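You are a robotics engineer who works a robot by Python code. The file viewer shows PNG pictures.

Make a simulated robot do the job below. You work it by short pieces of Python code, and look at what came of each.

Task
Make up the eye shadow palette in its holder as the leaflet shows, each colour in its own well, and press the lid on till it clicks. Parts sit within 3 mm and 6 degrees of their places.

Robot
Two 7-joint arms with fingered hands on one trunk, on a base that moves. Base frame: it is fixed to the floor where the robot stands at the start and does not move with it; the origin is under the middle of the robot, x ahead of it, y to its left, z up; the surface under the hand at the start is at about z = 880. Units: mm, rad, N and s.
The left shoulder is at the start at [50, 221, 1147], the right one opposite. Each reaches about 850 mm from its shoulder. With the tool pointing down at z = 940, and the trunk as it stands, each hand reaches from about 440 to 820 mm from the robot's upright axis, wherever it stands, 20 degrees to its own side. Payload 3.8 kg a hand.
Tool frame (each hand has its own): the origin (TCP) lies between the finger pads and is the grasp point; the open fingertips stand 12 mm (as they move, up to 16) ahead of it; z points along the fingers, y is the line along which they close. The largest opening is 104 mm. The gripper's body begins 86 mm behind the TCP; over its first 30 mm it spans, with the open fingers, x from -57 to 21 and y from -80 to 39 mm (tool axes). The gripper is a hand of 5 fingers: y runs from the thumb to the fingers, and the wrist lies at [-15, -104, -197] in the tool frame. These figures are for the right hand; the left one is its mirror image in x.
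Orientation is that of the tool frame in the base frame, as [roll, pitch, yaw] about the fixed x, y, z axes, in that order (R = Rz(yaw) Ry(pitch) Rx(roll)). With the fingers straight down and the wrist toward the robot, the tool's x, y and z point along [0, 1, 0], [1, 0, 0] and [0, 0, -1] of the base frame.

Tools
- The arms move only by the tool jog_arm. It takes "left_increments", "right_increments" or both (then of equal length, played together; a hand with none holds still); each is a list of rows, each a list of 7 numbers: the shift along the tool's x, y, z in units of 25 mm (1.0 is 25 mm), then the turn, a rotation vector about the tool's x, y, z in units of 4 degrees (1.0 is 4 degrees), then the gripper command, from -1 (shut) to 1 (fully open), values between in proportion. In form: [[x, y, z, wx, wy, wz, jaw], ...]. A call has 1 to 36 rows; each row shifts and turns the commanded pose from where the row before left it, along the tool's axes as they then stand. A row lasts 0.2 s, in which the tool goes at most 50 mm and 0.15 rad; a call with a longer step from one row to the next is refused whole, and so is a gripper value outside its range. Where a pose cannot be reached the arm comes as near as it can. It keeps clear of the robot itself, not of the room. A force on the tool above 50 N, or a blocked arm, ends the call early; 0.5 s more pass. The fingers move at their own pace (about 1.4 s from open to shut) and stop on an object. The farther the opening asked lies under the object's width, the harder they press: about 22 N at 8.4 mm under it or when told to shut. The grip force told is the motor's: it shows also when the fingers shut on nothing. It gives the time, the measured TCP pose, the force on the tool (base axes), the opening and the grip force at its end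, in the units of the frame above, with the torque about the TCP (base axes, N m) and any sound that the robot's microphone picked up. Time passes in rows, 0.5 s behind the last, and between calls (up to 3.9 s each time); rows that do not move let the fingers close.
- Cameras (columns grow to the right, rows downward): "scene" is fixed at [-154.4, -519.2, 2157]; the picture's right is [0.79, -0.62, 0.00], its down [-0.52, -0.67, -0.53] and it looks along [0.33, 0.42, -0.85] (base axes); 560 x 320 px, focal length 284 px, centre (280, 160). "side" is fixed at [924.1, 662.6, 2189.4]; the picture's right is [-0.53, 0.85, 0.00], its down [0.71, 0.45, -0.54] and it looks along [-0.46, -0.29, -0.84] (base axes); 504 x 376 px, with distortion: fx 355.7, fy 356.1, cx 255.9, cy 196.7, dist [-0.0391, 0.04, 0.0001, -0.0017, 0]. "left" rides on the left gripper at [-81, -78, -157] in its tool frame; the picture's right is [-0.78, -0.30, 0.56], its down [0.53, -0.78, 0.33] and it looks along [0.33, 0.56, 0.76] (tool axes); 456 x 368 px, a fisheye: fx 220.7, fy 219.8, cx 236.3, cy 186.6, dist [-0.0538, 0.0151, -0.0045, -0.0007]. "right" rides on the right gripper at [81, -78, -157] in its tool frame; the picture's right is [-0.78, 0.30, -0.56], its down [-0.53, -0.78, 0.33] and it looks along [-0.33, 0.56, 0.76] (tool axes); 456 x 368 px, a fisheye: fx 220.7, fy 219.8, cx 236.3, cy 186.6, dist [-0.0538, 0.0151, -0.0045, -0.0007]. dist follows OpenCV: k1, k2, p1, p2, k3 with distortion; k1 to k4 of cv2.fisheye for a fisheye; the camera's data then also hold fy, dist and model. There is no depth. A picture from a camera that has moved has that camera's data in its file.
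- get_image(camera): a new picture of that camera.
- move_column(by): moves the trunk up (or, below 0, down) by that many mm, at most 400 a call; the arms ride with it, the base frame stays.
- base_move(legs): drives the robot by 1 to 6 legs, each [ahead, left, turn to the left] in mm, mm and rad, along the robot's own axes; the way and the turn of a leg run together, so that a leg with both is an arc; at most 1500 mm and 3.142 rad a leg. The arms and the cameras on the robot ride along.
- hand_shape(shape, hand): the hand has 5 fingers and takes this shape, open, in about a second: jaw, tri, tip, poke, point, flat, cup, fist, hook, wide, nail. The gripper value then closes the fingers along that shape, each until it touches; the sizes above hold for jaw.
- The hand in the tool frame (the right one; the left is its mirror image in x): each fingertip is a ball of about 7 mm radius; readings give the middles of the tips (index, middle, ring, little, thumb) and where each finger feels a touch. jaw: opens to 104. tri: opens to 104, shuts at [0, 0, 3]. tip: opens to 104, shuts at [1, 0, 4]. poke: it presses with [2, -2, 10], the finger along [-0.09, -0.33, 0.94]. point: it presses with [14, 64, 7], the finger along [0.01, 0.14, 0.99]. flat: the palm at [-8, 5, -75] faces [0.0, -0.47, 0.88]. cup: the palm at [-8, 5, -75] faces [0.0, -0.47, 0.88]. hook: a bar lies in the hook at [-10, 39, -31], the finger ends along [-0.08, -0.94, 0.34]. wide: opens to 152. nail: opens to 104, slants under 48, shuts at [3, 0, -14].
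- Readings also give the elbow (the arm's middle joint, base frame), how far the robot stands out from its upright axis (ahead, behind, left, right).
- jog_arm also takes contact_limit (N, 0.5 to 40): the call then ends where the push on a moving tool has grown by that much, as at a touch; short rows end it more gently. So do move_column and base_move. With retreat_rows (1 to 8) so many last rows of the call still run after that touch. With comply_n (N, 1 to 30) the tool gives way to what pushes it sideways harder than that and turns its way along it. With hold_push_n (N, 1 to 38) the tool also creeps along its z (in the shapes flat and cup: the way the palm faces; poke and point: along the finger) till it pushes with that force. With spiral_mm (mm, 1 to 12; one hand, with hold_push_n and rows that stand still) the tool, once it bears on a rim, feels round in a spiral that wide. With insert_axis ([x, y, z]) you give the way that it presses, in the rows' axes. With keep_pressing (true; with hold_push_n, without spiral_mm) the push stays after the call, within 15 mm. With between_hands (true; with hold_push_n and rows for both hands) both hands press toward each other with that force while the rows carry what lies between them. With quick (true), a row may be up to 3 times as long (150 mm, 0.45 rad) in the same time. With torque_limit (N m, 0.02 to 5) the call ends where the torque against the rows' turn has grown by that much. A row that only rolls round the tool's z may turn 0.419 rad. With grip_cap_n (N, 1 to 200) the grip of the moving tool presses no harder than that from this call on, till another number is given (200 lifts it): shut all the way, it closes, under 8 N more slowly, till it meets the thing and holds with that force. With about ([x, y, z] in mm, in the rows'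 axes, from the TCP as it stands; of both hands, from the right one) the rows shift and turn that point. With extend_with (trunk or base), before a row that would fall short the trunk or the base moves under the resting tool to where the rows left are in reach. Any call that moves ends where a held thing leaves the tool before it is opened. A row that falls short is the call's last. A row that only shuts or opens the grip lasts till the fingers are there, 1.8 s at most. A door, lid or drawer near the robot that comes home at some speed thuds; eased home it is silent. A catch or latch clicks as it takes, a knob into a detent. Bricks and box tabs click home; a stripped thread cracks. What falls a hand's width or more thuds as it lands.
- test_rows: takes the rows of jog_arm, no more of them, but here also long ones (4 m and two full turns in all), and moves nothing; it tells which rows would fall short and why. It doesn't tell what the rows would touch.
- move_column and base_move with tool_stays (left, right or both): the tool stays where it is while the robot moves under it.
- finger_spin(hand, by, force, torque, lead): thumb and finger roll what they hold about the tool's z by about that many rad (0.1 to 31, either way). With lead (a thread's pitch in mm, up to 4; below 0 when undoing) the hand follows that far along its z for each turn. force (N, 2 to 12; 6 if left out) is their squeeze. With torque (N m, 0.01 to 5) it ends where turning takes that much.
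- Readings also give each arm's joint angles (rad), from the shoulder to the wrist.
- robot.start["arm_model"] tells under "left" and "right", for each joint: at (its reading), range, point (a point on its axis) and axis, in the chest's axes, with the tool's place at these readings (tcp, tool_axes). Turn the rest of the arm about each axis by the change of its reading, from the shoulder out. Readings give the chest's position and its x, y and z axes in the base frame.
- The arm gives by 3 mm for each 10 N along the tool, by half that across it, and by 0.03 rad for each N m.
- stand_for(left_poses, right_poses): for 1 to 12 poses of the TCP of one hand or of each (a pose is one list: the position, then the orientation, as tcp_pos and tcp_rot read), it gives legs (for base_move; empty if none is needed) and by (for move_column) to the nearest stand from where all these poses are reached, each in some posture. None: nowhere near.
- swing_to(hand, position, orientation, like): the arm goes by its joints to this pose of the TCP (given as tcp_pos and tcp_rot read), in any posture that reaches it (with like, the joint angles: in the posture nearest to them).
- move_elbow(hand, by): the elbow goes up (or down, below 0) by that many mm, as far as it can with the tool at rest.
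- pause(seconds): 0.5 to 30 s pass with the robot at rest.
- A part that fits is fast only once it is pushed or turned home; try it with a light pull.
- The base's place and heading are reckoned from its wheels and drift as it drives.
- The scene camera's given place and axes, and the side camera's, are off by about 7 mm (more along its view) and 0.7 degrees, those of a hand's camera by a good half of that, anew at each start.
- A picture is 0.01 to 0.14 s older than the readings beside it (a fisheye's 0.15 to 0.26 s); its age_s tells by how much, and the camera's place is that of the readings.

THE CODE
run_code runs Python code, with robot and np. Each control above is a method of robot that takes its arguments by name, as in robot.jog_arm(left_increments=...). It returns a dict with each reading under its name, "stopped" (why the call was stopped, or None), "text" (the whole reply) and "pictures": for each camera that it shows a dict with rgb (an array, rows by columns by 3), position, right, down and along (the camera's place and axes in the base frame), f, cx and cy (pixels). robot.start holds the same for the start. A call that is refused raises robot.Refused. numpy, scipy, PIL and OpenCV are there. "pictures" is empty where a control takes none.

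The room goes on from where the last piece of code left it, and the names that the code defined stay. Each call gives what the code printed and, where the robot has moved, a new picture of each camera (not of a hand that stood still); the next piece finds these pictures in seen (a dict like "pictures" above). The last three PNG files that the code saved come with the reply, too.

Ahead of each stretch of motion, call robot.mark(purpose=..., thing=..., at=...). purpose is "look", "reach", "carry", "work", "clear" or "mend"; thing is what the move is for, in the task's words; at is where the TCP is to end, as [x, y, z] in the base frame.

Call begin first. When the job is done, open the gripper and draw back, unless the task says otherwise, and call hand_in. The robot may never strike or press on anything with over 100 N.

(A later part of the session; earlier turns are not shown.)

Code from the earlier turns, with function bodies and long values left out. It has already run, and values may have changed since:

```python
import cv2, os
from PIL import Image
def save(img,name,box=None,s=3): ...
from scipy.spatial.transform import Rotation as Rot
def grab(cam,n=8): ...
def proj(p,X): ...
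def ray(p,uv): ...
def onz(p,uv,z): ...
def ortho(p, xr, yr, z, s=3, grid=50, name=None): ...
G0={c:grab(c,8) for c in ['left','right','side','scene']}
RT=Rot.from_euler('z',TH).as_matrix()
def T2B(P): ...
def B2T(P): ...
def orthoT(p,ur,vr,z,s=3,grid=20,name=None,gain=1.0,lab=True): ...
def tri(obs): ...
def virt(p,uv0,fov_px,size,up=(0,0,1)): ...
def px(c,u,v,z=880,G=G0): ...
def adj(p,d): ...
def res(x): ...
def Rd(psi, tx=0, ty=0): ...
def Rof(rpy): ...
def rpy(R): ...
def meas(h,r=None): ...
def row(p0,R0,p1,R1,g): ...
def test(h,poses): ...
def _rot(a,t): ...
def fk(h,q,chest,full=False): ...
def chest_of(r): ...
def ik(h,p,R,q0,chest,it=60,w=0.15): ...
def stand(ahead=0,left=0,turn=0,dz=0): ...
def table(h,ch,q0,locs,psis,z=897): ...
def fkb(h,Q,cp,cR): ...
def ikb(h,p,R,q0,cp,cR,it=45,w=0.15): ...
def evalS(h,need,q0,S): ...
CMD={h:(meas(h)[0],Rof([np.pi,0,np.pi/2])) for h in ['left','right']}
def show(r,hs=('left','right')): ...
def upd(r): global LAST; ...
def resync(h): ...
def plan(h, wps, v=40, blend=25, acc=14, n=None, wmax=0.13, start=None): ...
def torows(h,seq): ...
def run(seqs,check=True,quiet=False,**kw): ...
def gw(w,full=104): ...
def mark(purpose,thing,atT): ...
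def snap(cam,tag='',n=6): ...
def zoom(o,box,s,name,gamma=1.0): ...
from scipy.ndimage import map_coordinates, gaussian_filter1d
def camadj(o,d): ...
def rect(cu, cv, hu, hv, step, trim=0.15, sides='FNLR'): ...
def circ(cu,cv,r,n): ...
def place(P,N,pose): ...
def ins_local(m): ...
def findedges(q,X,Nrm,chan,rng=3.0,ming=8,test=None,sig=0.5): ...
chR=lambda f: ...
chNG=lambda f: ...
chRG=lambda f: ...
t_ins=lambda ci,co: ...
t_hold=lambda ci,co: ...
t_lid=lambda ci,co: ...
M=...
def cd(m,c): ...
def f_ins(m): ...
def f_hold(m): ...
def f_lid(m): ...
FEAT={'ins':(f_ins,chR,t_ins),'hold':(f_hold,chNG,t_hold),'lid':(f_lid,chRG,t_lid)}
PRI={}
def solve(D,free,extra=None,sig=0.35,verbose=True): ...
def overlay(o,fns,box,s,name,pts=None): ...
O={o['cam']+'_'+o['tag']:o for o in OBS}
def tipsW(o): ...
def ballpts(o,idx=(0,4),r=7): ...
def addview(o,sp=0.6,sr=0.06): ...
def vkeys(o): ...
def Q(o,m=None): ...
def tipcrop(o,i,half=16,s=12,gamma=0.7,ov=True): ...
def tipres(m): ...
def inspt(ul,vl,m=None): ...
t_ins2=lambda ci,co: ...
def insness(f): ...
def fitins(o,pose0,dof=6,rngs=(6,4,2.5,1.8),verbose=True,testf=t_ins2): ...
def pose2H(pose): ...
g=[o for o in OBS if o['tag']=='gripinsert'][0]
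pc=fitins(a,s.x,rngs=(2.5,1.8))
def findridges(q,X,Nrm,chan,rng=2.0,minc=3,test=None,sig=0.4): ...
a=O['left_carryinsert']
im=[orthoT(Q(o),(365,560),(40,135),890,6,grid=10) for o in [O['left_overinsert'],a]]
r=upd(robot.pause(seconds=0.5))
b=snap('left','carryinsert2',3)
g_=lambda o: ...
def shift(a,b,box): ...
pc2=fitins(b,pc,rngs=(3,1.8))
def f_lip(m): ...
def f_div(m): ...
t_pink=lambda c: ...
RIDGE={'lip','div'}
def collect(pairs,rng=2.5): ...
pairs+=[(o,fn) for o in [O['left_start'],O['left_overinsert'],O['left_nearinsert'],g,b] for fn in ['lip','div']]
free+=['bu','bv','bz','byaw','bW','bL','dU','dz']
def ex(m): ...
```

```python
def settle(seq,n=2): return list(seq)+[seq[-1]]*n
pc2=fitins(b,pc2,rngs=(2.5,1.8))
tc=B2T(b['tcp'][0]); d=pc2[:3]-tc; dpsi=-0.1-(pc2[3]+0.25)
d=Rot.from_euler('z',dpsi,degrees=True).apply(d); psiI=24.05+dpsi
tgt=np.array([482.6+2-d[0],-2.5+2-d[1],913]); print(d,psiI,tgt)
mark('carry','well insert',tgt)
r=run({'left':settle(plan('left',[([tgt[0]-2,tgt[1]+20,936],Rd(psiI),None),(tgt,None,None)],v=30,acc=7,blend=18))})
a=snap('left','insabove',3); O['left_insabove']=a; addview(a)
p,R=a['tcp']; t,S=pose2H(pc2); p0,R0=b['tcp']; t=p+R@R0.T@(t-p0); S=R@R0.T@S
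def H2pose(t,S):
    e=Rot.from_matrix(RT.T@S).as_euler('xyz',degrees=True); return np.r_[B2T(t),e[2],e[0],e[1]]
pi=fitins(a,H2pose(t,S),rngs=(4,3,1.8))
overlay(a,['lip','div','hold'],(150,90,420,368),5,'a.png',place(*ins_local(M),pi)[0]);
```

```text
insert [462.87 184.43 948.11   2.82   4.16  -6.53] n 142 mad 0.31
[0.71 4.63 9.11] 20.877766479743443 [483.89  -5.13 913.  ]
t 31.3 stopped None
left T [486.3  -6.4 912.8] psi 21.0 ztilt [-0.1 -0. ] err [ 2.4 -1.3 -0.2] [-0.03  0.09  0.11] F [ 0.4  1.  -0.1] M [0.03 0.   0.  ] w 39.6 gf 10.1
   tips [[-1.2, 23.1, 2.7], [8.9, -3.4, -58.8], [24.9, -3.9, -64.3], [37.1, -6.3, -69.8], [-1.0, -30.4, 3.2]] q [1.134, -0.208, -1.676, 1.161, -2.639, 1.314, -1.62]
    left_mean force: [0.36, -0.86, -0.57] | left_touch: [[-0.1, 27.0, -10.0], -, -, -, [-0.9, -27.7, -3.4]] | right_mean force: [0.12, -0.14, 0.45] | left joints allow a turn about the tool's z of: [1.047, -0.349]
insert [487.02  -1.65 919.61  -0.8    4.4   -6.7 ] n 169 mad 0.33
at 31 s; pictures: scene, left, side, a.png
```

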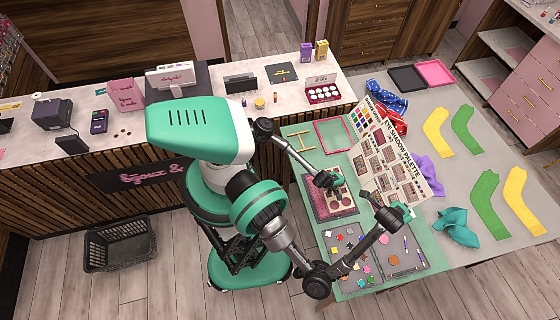

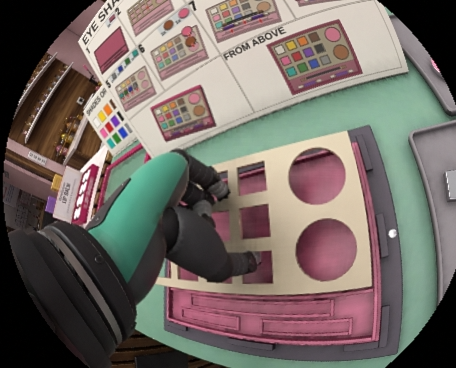

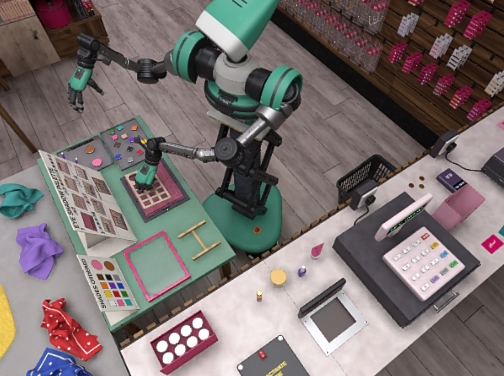

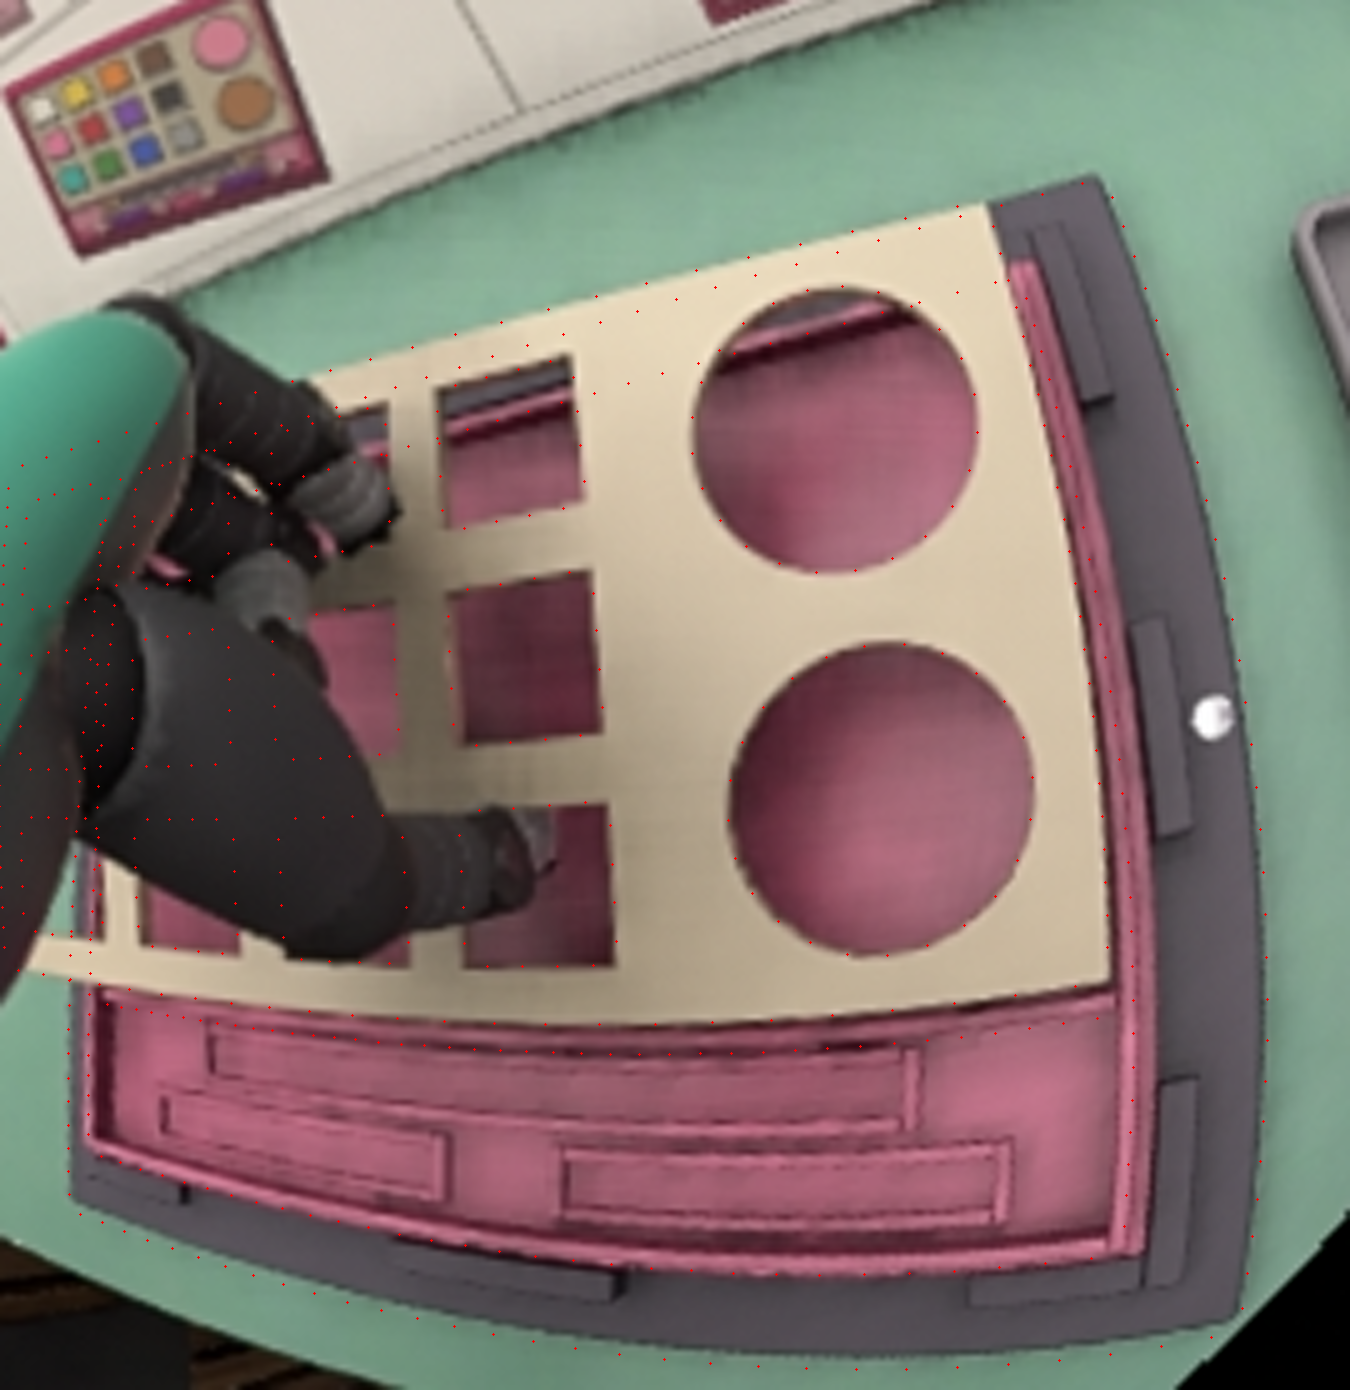

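```python
for k in range(6): PRI['v%d_%d'%(a['id'],k)]=(0,2 if k<3 else 0.15)
pa=[(a,fn) for fn in ['hold','lip','div']]
for it in range(3):
    D=collect(pa[:1] if it==0 else pa,4 if it==0 else 2); solve(D,vkeys(a),verbose=it==2)
pairs+=pa; free+=vkeys(a)
for it in range(2):
    D=collect(pairs,1.8); solve(D,free,extra=ex,verbose=False)
print({k:round(M[k],2) for k in M if k[0] in 'ihb' or k in('dU','dz','pitch','well','c4','rU','rV','rD') or k.startswith('left')})
print('cam shift T',B2T(Q(a)['position']-camadj(a,cd(M,'left'))['position']))
pi=fitins(a,pi,rngs=(4,3,1.8))
C=B2T(place(np.array([[1,1],[1,-1],[-1,-1],[-1,1]])*[M['iW']/2,M['iL']/2],np.zeros((4,2)),pi)[0]); print(C)
print('pocket u',M['bu']+M['dU']+1,M['bu']+M['bW']/2-1.1,'v',M['bv']-M['bL']/2+1.1,M['bv']+M['bL']/2-1.1)
overlay(a,['lip','div','hold'],(150,90,420,368),5,'a.png',place(*ins_local(M),pi)[0]);
orthoT(Q(a),(365,435),(-130,125),887,6,grid=10,name='b.png');
Image.fromarray(virt(Q(a),(315,58),4200,(1500,1200))).save('c.png')
```

```text
v13_0=0.15(0.34) v13_1=1.60(0.37) v13_2=-1.70(0.19) v13_3=-0.04(0.09) v13_4=-0.03(0.07) v13_5=-0.01(0.06)
left insabove hold 76 mean -0.02 mad 0.16; left insabove lip 40 mean -0.03 mad 0.17; left insabove div 4 mean -0.12 mad 0.23; 
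{'iu': 420.34, 'iv': 320.62, 'iz': 895.19, 'iyaw': 1.9, 'iW': 122.14, 'iL': 223.56, 'pitch': 37.66, 'c4': -22.6, 'well': 26.73, 'rU': 29.06, 'rV': -78.36, 'rD': 46.63, 'hu': 461.99, 'hv': -2.55, 'hz': 881.79, 'hyaw': -0.14, 'hW': 217.13, 'hL': 277.2, 'left0': -1.5, 'left1': 1.53, 'left2': -0.63, 'left3': -0.03, 'left4': -0.41, 'left5': -0.3, 'bu': 462.24, 'bv': -2.42, 'bz': 894.47, 'byaw': -0.06, 'bW': 167.68, 'bL': 227.76, 'dU': -42.79, 'dz': 892.87}
cam shift T [-2.04 -0.43  0.78]
insert [484.91  -2.09 920.33  -0.75   4.38  -6.71] n 169 mad 0.33
[[ 546.02  108.58  935.96]
 [ 545.1  -114.34  918.98]
 [ 423.8  -112.75  904.71]
 [ 424.73  110.17  921.68]]
pocket u 420.44394973247296 544.9762875490597 v -115.20242912583464 110.36226976932093
at 31 s; pictures: a.png, b.png, c.png
```

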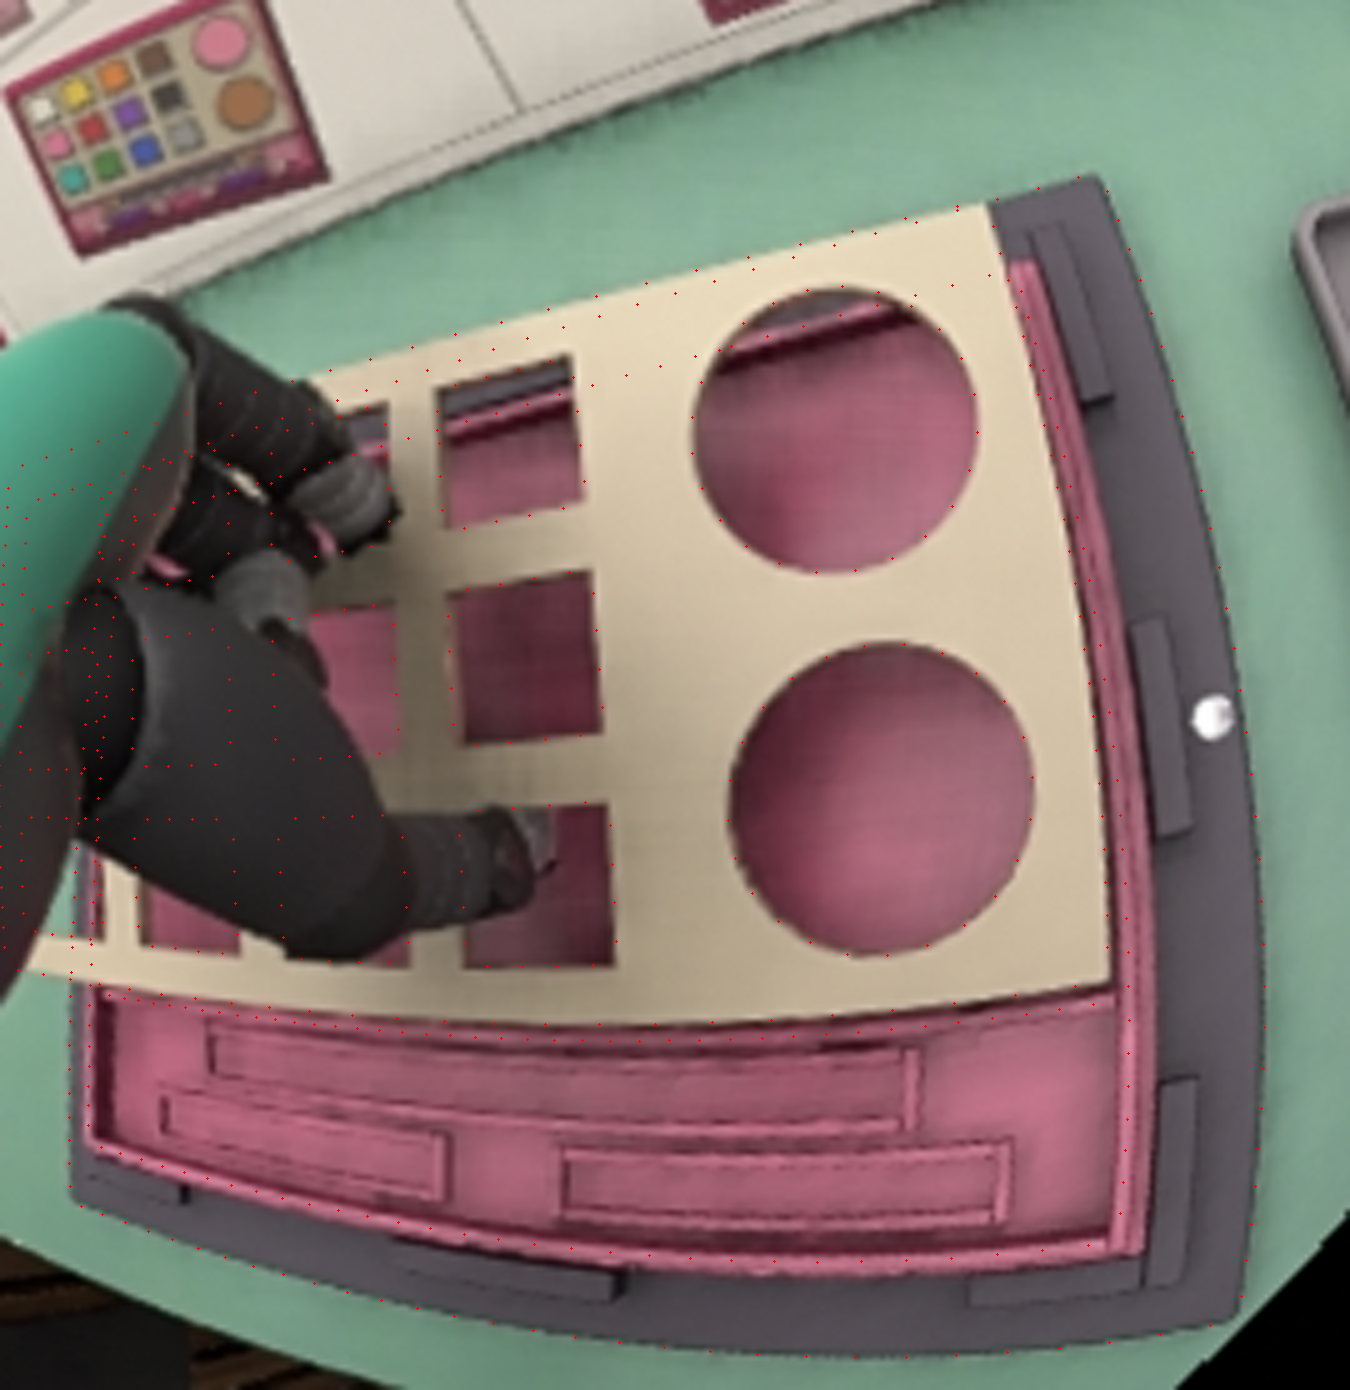

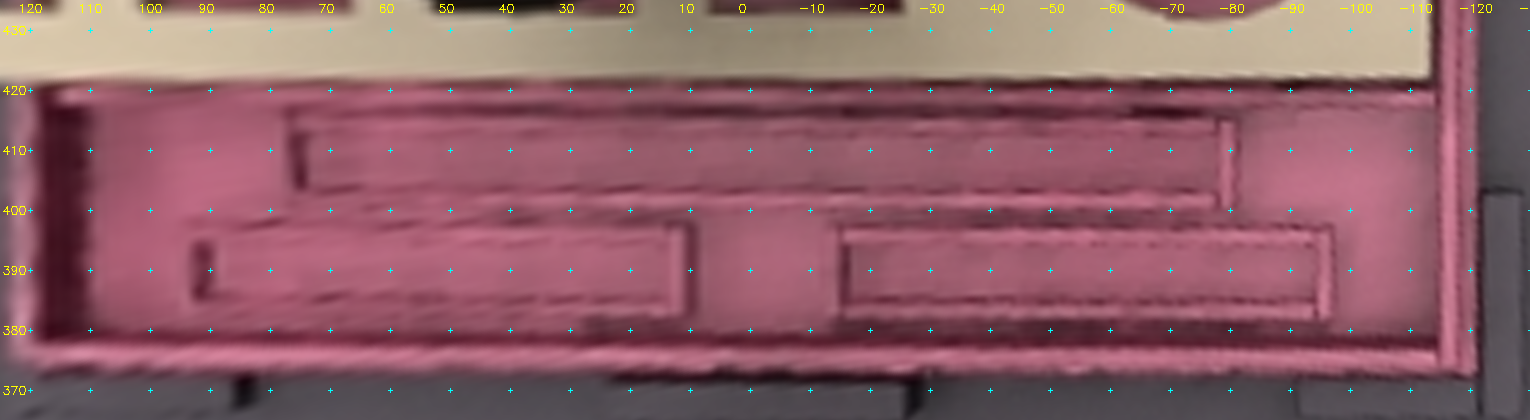

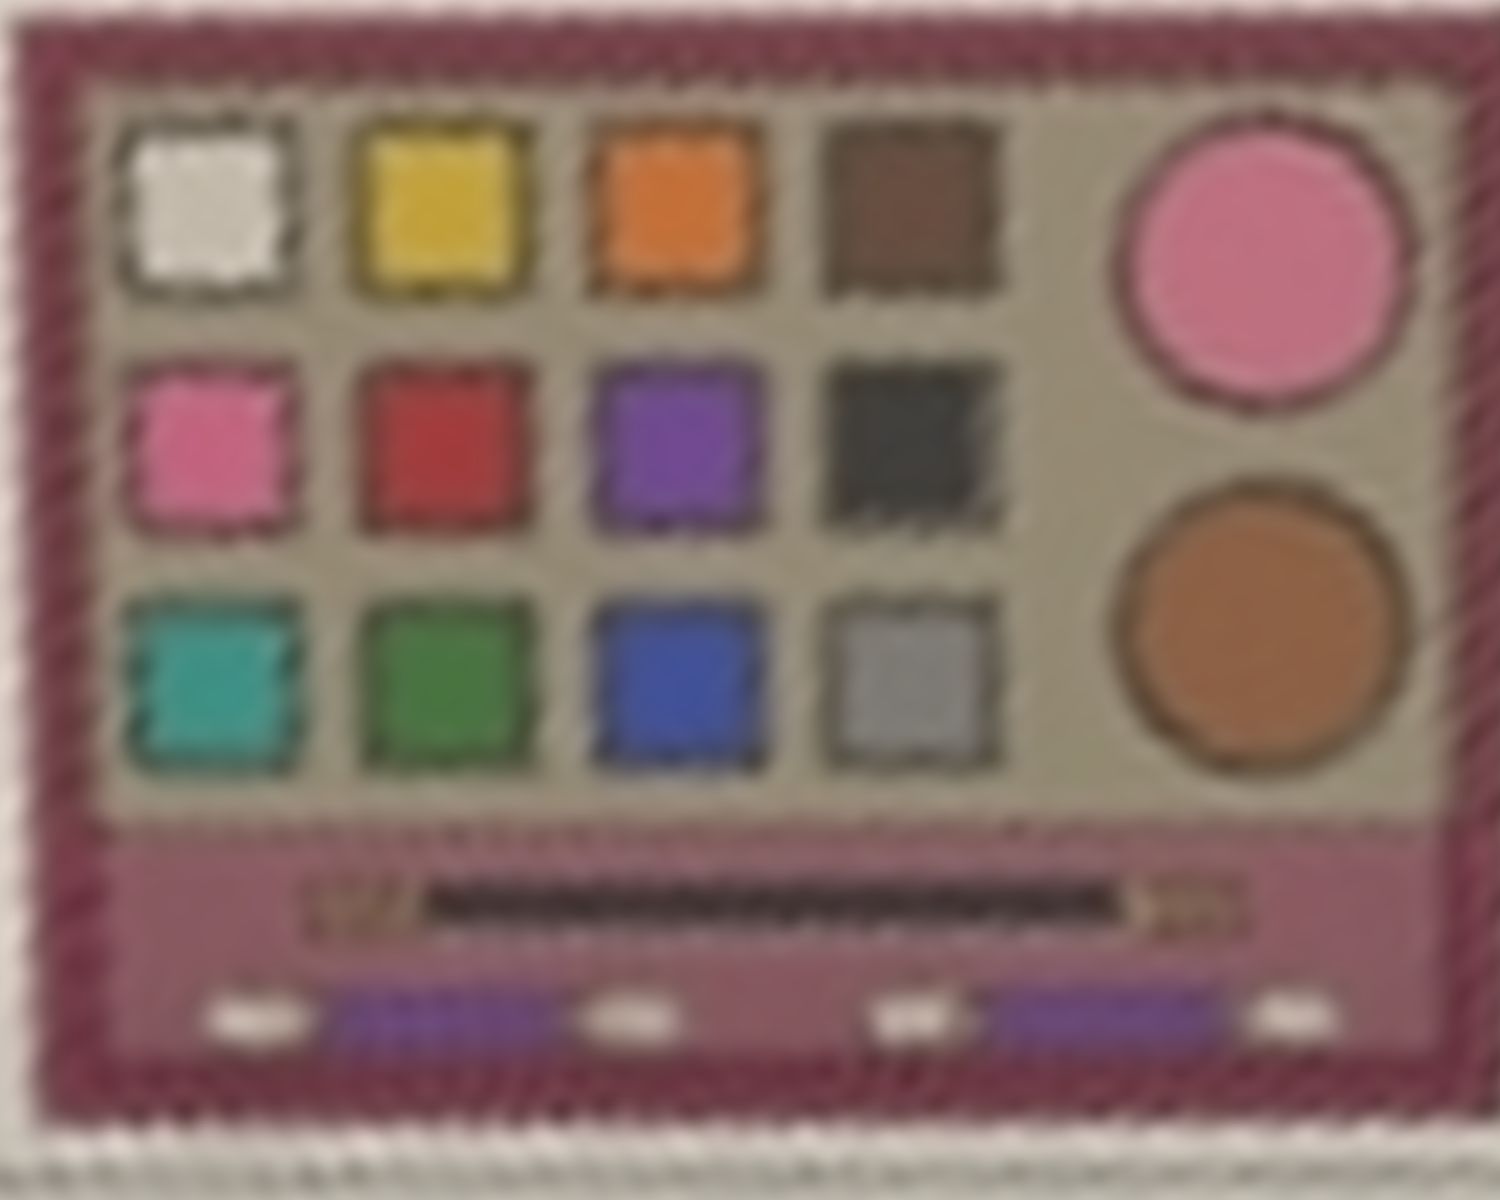

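```python
c=B2T(CMD['left'][0])
mark('carry','well insert',c+[-1.9,-0.2,-17])
r=run({'left':plan('left',[(c+[-0.3,0.3,-11],Rd(psiI+0.45),None),(c+[-1.9,-0.2,-17],None,None)],v=4,acc=3,blend=2)},contact_limit=3)
p,R=CMD['left']
r=run({'left':[(p,R,gw(w)) for w in [42,46,50,54,58,62,66,66,66,66]]},check=False)
a=snap('left','insdown',3); O['left_insdown']=a; addview(a,1.5,0.15)
zoom(a,(150,80,430,368),5,'a.png')
```

```text
t 32.9 stopped stopped in row 5 (left hand): the force on the tool changed by as much as was asked; the commanded pose now lies on the row's line, as far along as the tool got
left T [484.5  -6.7 901.7] psi 21.4 ztilt [0.  0.1] err [0. 0. 0.] [ 0.06 -0.    0.06] F [ 0.3  0.6 -0.3] M [0.04 0.06 0.  ] w 39.8 gf 10.5
   tips [[-1.2, 23.1, 2.7], [8.9, -3.4, -58.8], [24.9, -3.9, -64.3], [37.1, -6.3, -69.8], [-1.0, -30.4, 3.2]] q [1.121, -0.22, -1.691, 1.131, -2.646, 1.297, -1.606]
    left_touch: [[0.0, 27.2, -10.0], -, -, -, [-1.3, -26.6, -2.8]] | left joints allow a turn about the tool's z of: [1.047, -0.349] | stopped in row 5 (left hand): the force on the tool changed by as much as was asked; the commanded pose now lies on the row's line, as far along as the tool got
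t 35.5 stopped None
left T [484.6  -6.6 901.4] psi 21.4 ztilt [0.  0.1] err [ 0.1  0.  -0.3] [ 0.06 -0.    0.06] F [0.2 0.2 1. ] M [-0.01 -0.05  0.  ] w 67.2 gf 0.1
   tips [[0.3, 40.6, 4.1], [8.7, -4.0, -47.3], [24.4, -7.0, -55.7], [36.0, -8.0, -61.8], [-0.1, -41.2, 2.8]] q [1.121, -0.222, -1.691, 1.129, -2.648, 1.297, -1.606]
    left_mean force: [-0.05, -0.02, 0.24] | left_touch: [[-2.9, 44.3, 11.5], -, -, -, -] | right_mean force: [0.11, -0.09, -0.11] | left joints allow a turn about the tool's z of: [1.047, -0.349]
at 35 s; pictures: scene, left, side, a.png
```

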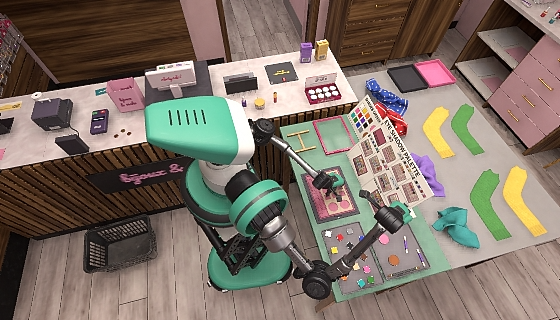

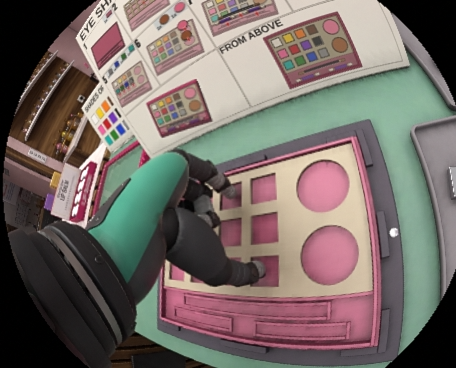

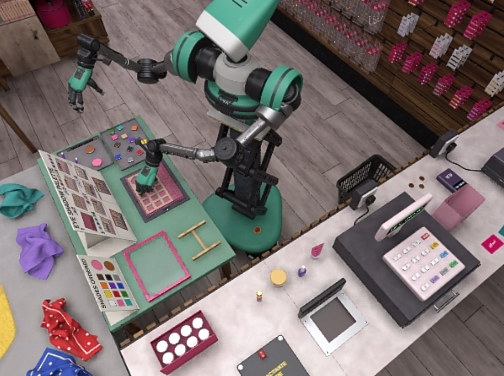

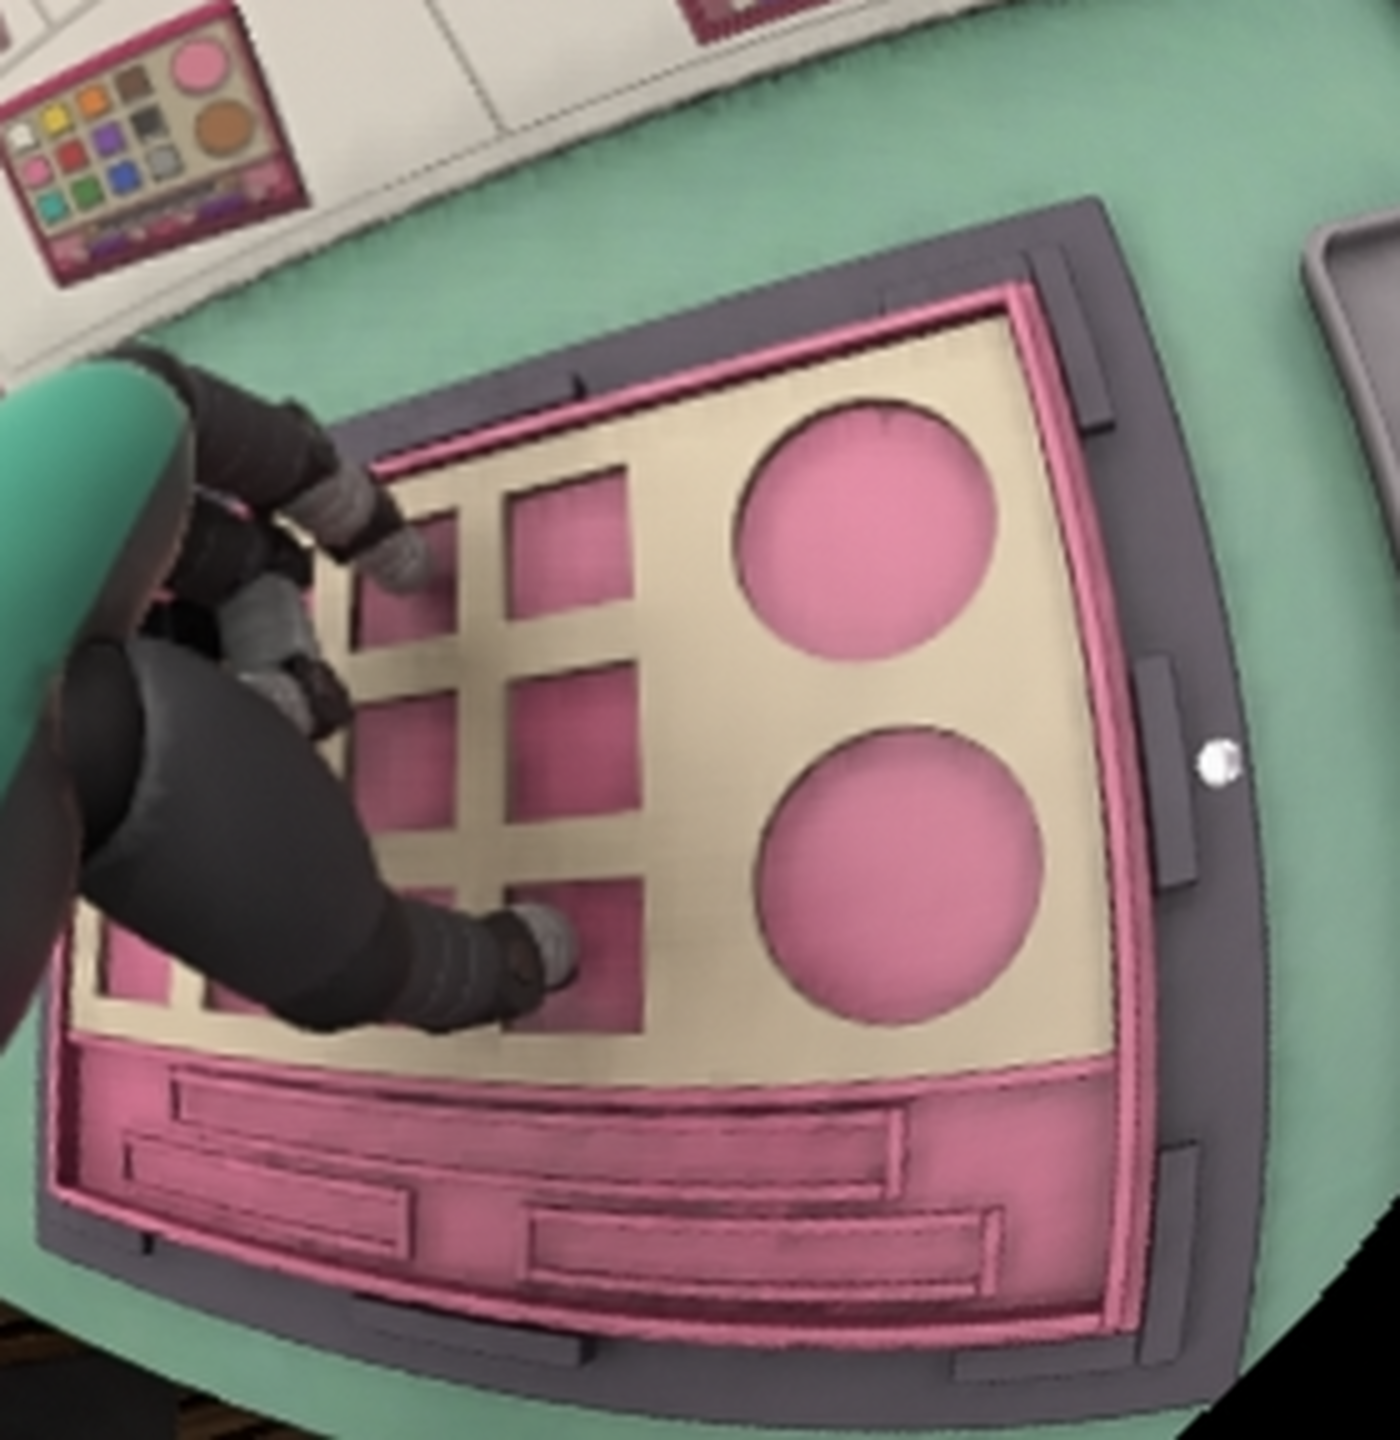

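```python
def register(o,fns=('hold','lip'),first=4,verbose=True):
    pa=[(o,fn) for fn in fns]
    for it in range(3):
        D=collect(pa[:1] if it==0 else pa,first if it==0 else 2); solve(D,vkeys(o),verbose=verbose and it==2)
    return pa
pa=register(a)
print('cam shift T',B2T(Q(a)['position']-camadj(a,cd(M,'left'))['position']))
pi=fitins(a,[482.6,-2.4,890,0,0,0],rngs=(5,4,3,1.8))
C=B2T(place(np.array([[1,1],[1,-1],[-1,-1],[-1,1]])*[M['iW']/2,M['iL']/2],np.zeros((4,2)),pi)[0]); print(C)
overlay(a,['lip','div','hold'],(150,100,420,368),5,'a.png',place(*ins_local(M),pi)[0]);
orthoT(Q(a),(365,560),(-130,125),pi[2],6,grid=10,name='b.png');
```

```text
v14_0=-0.46(0.29) v14_1=-0.11(0.38) v14_2=-0.21(0.15) v14_3=0.06(0.09) v14_4=0.18(0.08) v14_5=-0.08(0.06)
left insdown hold 79 mean -0.02 mad 0.16; left insdown lip 80 mean 0.01 mad 0.16; 
cam shift T [0.01 0.25 0.45]
insert [482.34  -2.46 891.32  -0.26  -0.16  -0.29] n 205 mad 0.38
[[ 543.93  109.04  891.31]
 [ 542.89 -114.52  891.94]
 [ 420.76 -113.95  891.33]
 [ 421.79  109.6   890.7 ]]
at 35 s; pictures: a.png, b.png
```

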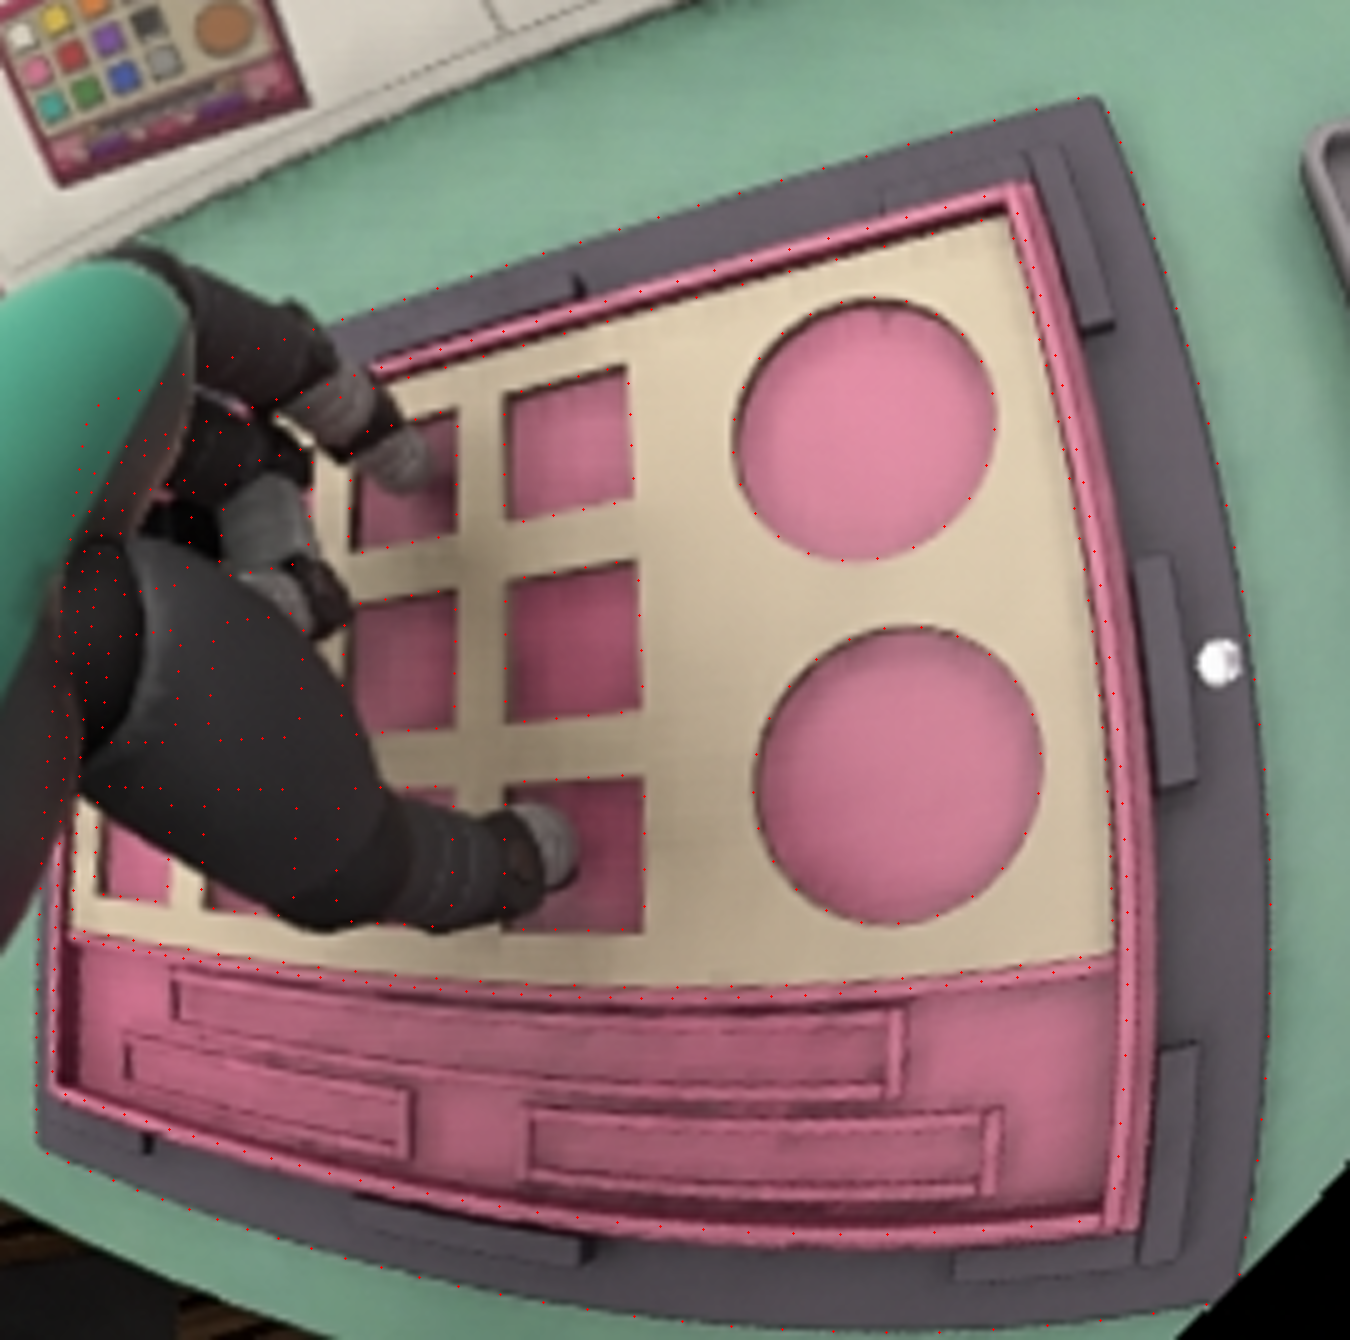

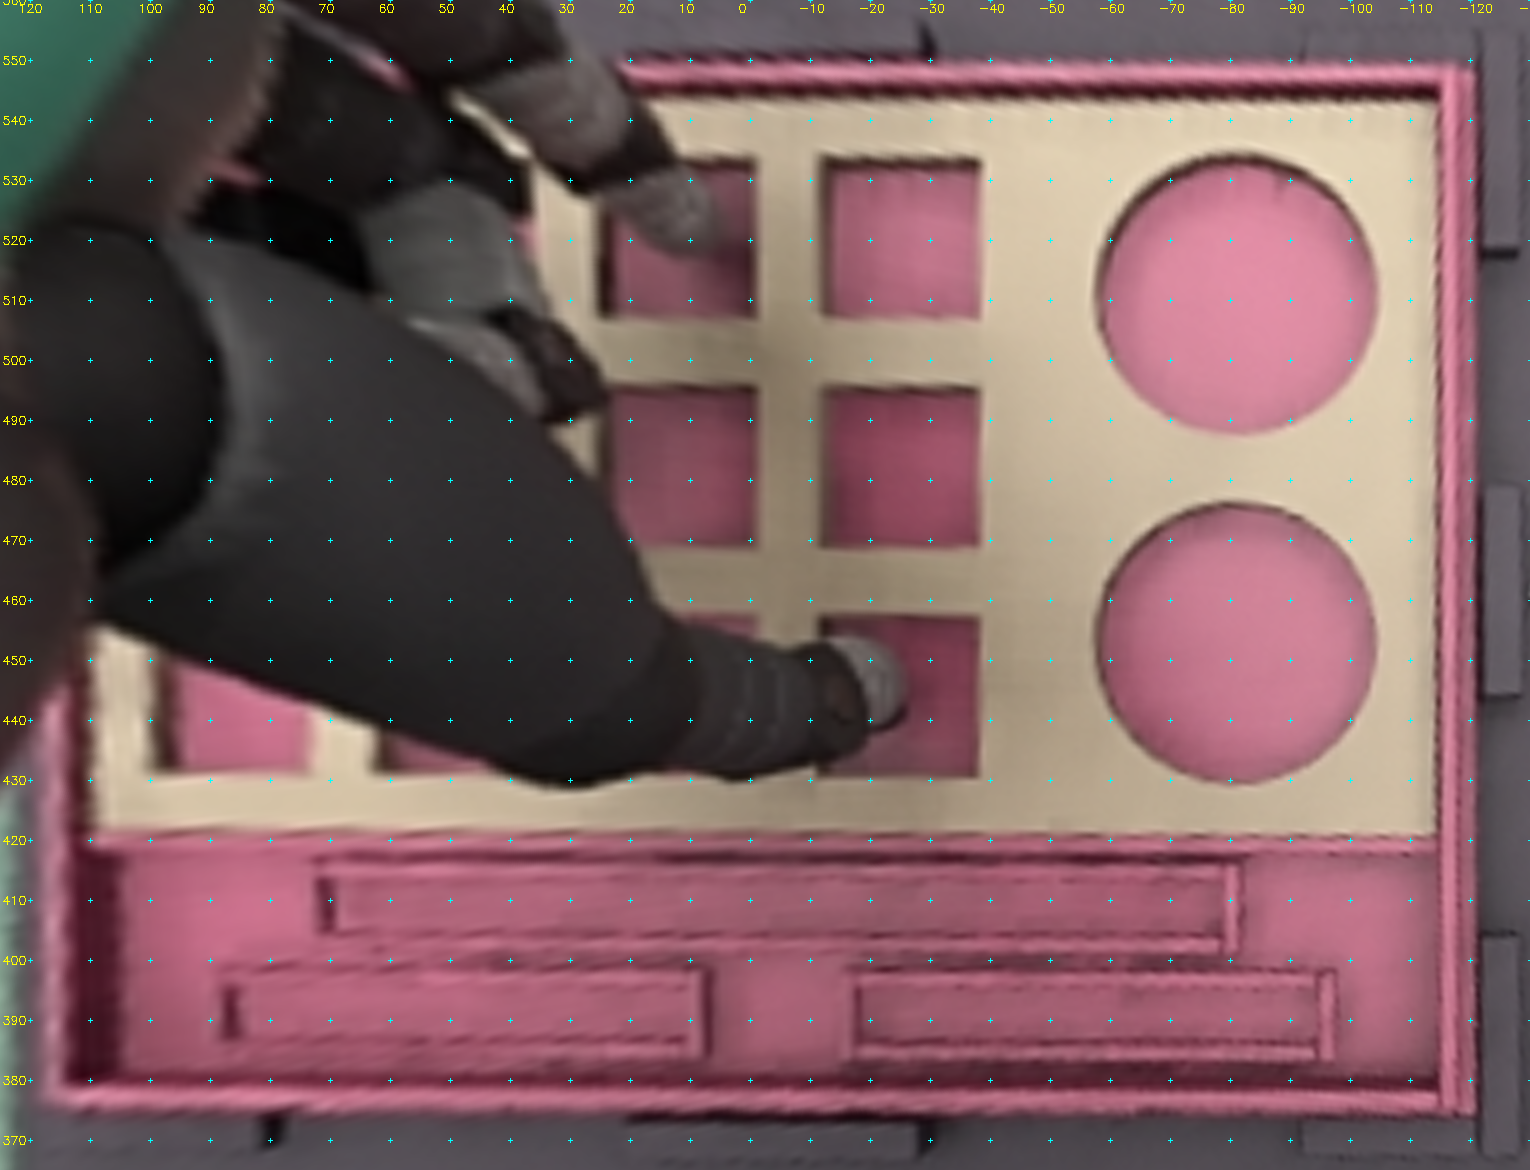

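```python
M.update(pu=float(pi[0]),pv=float(pi[1]),pz=float(pi[2]),pyaw=float(pi[3]))
def f_pal(m): return place(*ins_local(m),[m['pu'],m['pv'],m['pz'],m['pyaw']])
t_pal=lambda ci,co:(ci[:,0]>110)&(ci[:,0]>ci[:,2]+10)&(ci[:,0]-ci[:,1]<35)&((co[:,0]-co[:,1]>22))
FEAT['pal']=(f_pal,lambda f:f[...,1],t_pal)
pairs+=pa+[(a,'pal')]; free+=vkeys(a)+['pu','pv','pz','pyaw']
for it in range(2):
    D=collect(pairs,1.8); solve(D,free,extra=ex,verbose=False)
def pm(): print({k:round(M[k],2) for k in M if not k[0]=='v'})
pm()
im1=cv2.resize(O['left_insabove']['rgb'][110:330,400:456],None,fx=6,fy=6,interpolation=cv2.INTER_CUBIC)
im2=cv2.resize(a['rgb'][110:330,400:456],None,fx=6,fy=6,interpolation=cv2.INTER_CUBIC)
Image.fromarray(np.hstack([im1,im2])).save('a.png')
# pan tops: centroid triangulation from right, side, scene
sc=snap('scene','sc4',3); sd=snap('side','sd4',3); rt=O['right_start2']
for z in [888]:
    Image.fromarray(np.vstack([np.hstack([orthoT(Q(o),(345,560),(-465,-165),z,2.6) for o in oo]) for oo in [(O['right_start'],sd),(sc,O['scene_s2'])]])).save('b.png')
```

```text
{'iu': 420.35, 'iv': 320.63, 'iz': 895.29, 'iyaw': 1.89, 'iW': 121.97, 'iL': 223.44, 'pitch': 37.68, 'c4': -22.66, 'well': 26.85, 'rU': 29.03, 'rV': -78.37, 'rD': 46.78, 'hu': 461.93, 'hv': -2.66, 'hz': 881.86, 'hyaw': -0.15, 'hW': 217.06, 'hL': 277.55, 'lu': 609.95, 'lv': 332.87, 'lz': 891.61, 'lyaw': -0.13, 'lWi': 154.0, 'lLi': 215.69, 'left0': -1.53, 'left1': 1.57, 'left2': -0.58, 'left3': -0.02, 'left4': -0.4, 'left5': -0.29, 'right0': 0.64, 'right1': -2.04, 'right2': 1.73, 'right3': -0.43, 'right4': -0.08, 'right5': -0.17, 'side0': 3.14, 'side1': 5.31, 'side2': -8.6, 'side3': -0.08, 'side4': -0.0, 'side5': 0.38, 'scene0': 3.8, 'scene1': -2.81, 'scene2': -0.12, 'scene3': 0.26, 'scene4': 0.27, 'scene5':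 0.3, 'bu': 462.14, 'bv': -2.53, 'bz': 894.55, 'byaw': -0.08, 'bW': 167.57, 'bL': 228.13, 'dU': -42.76, 'dz': 892.74, 'pu': 482.34, 'pv': -2.81, 'pz': 891.54, 'pyaw': -0.26}
at 35 s; pictures: a.png, b.png
```

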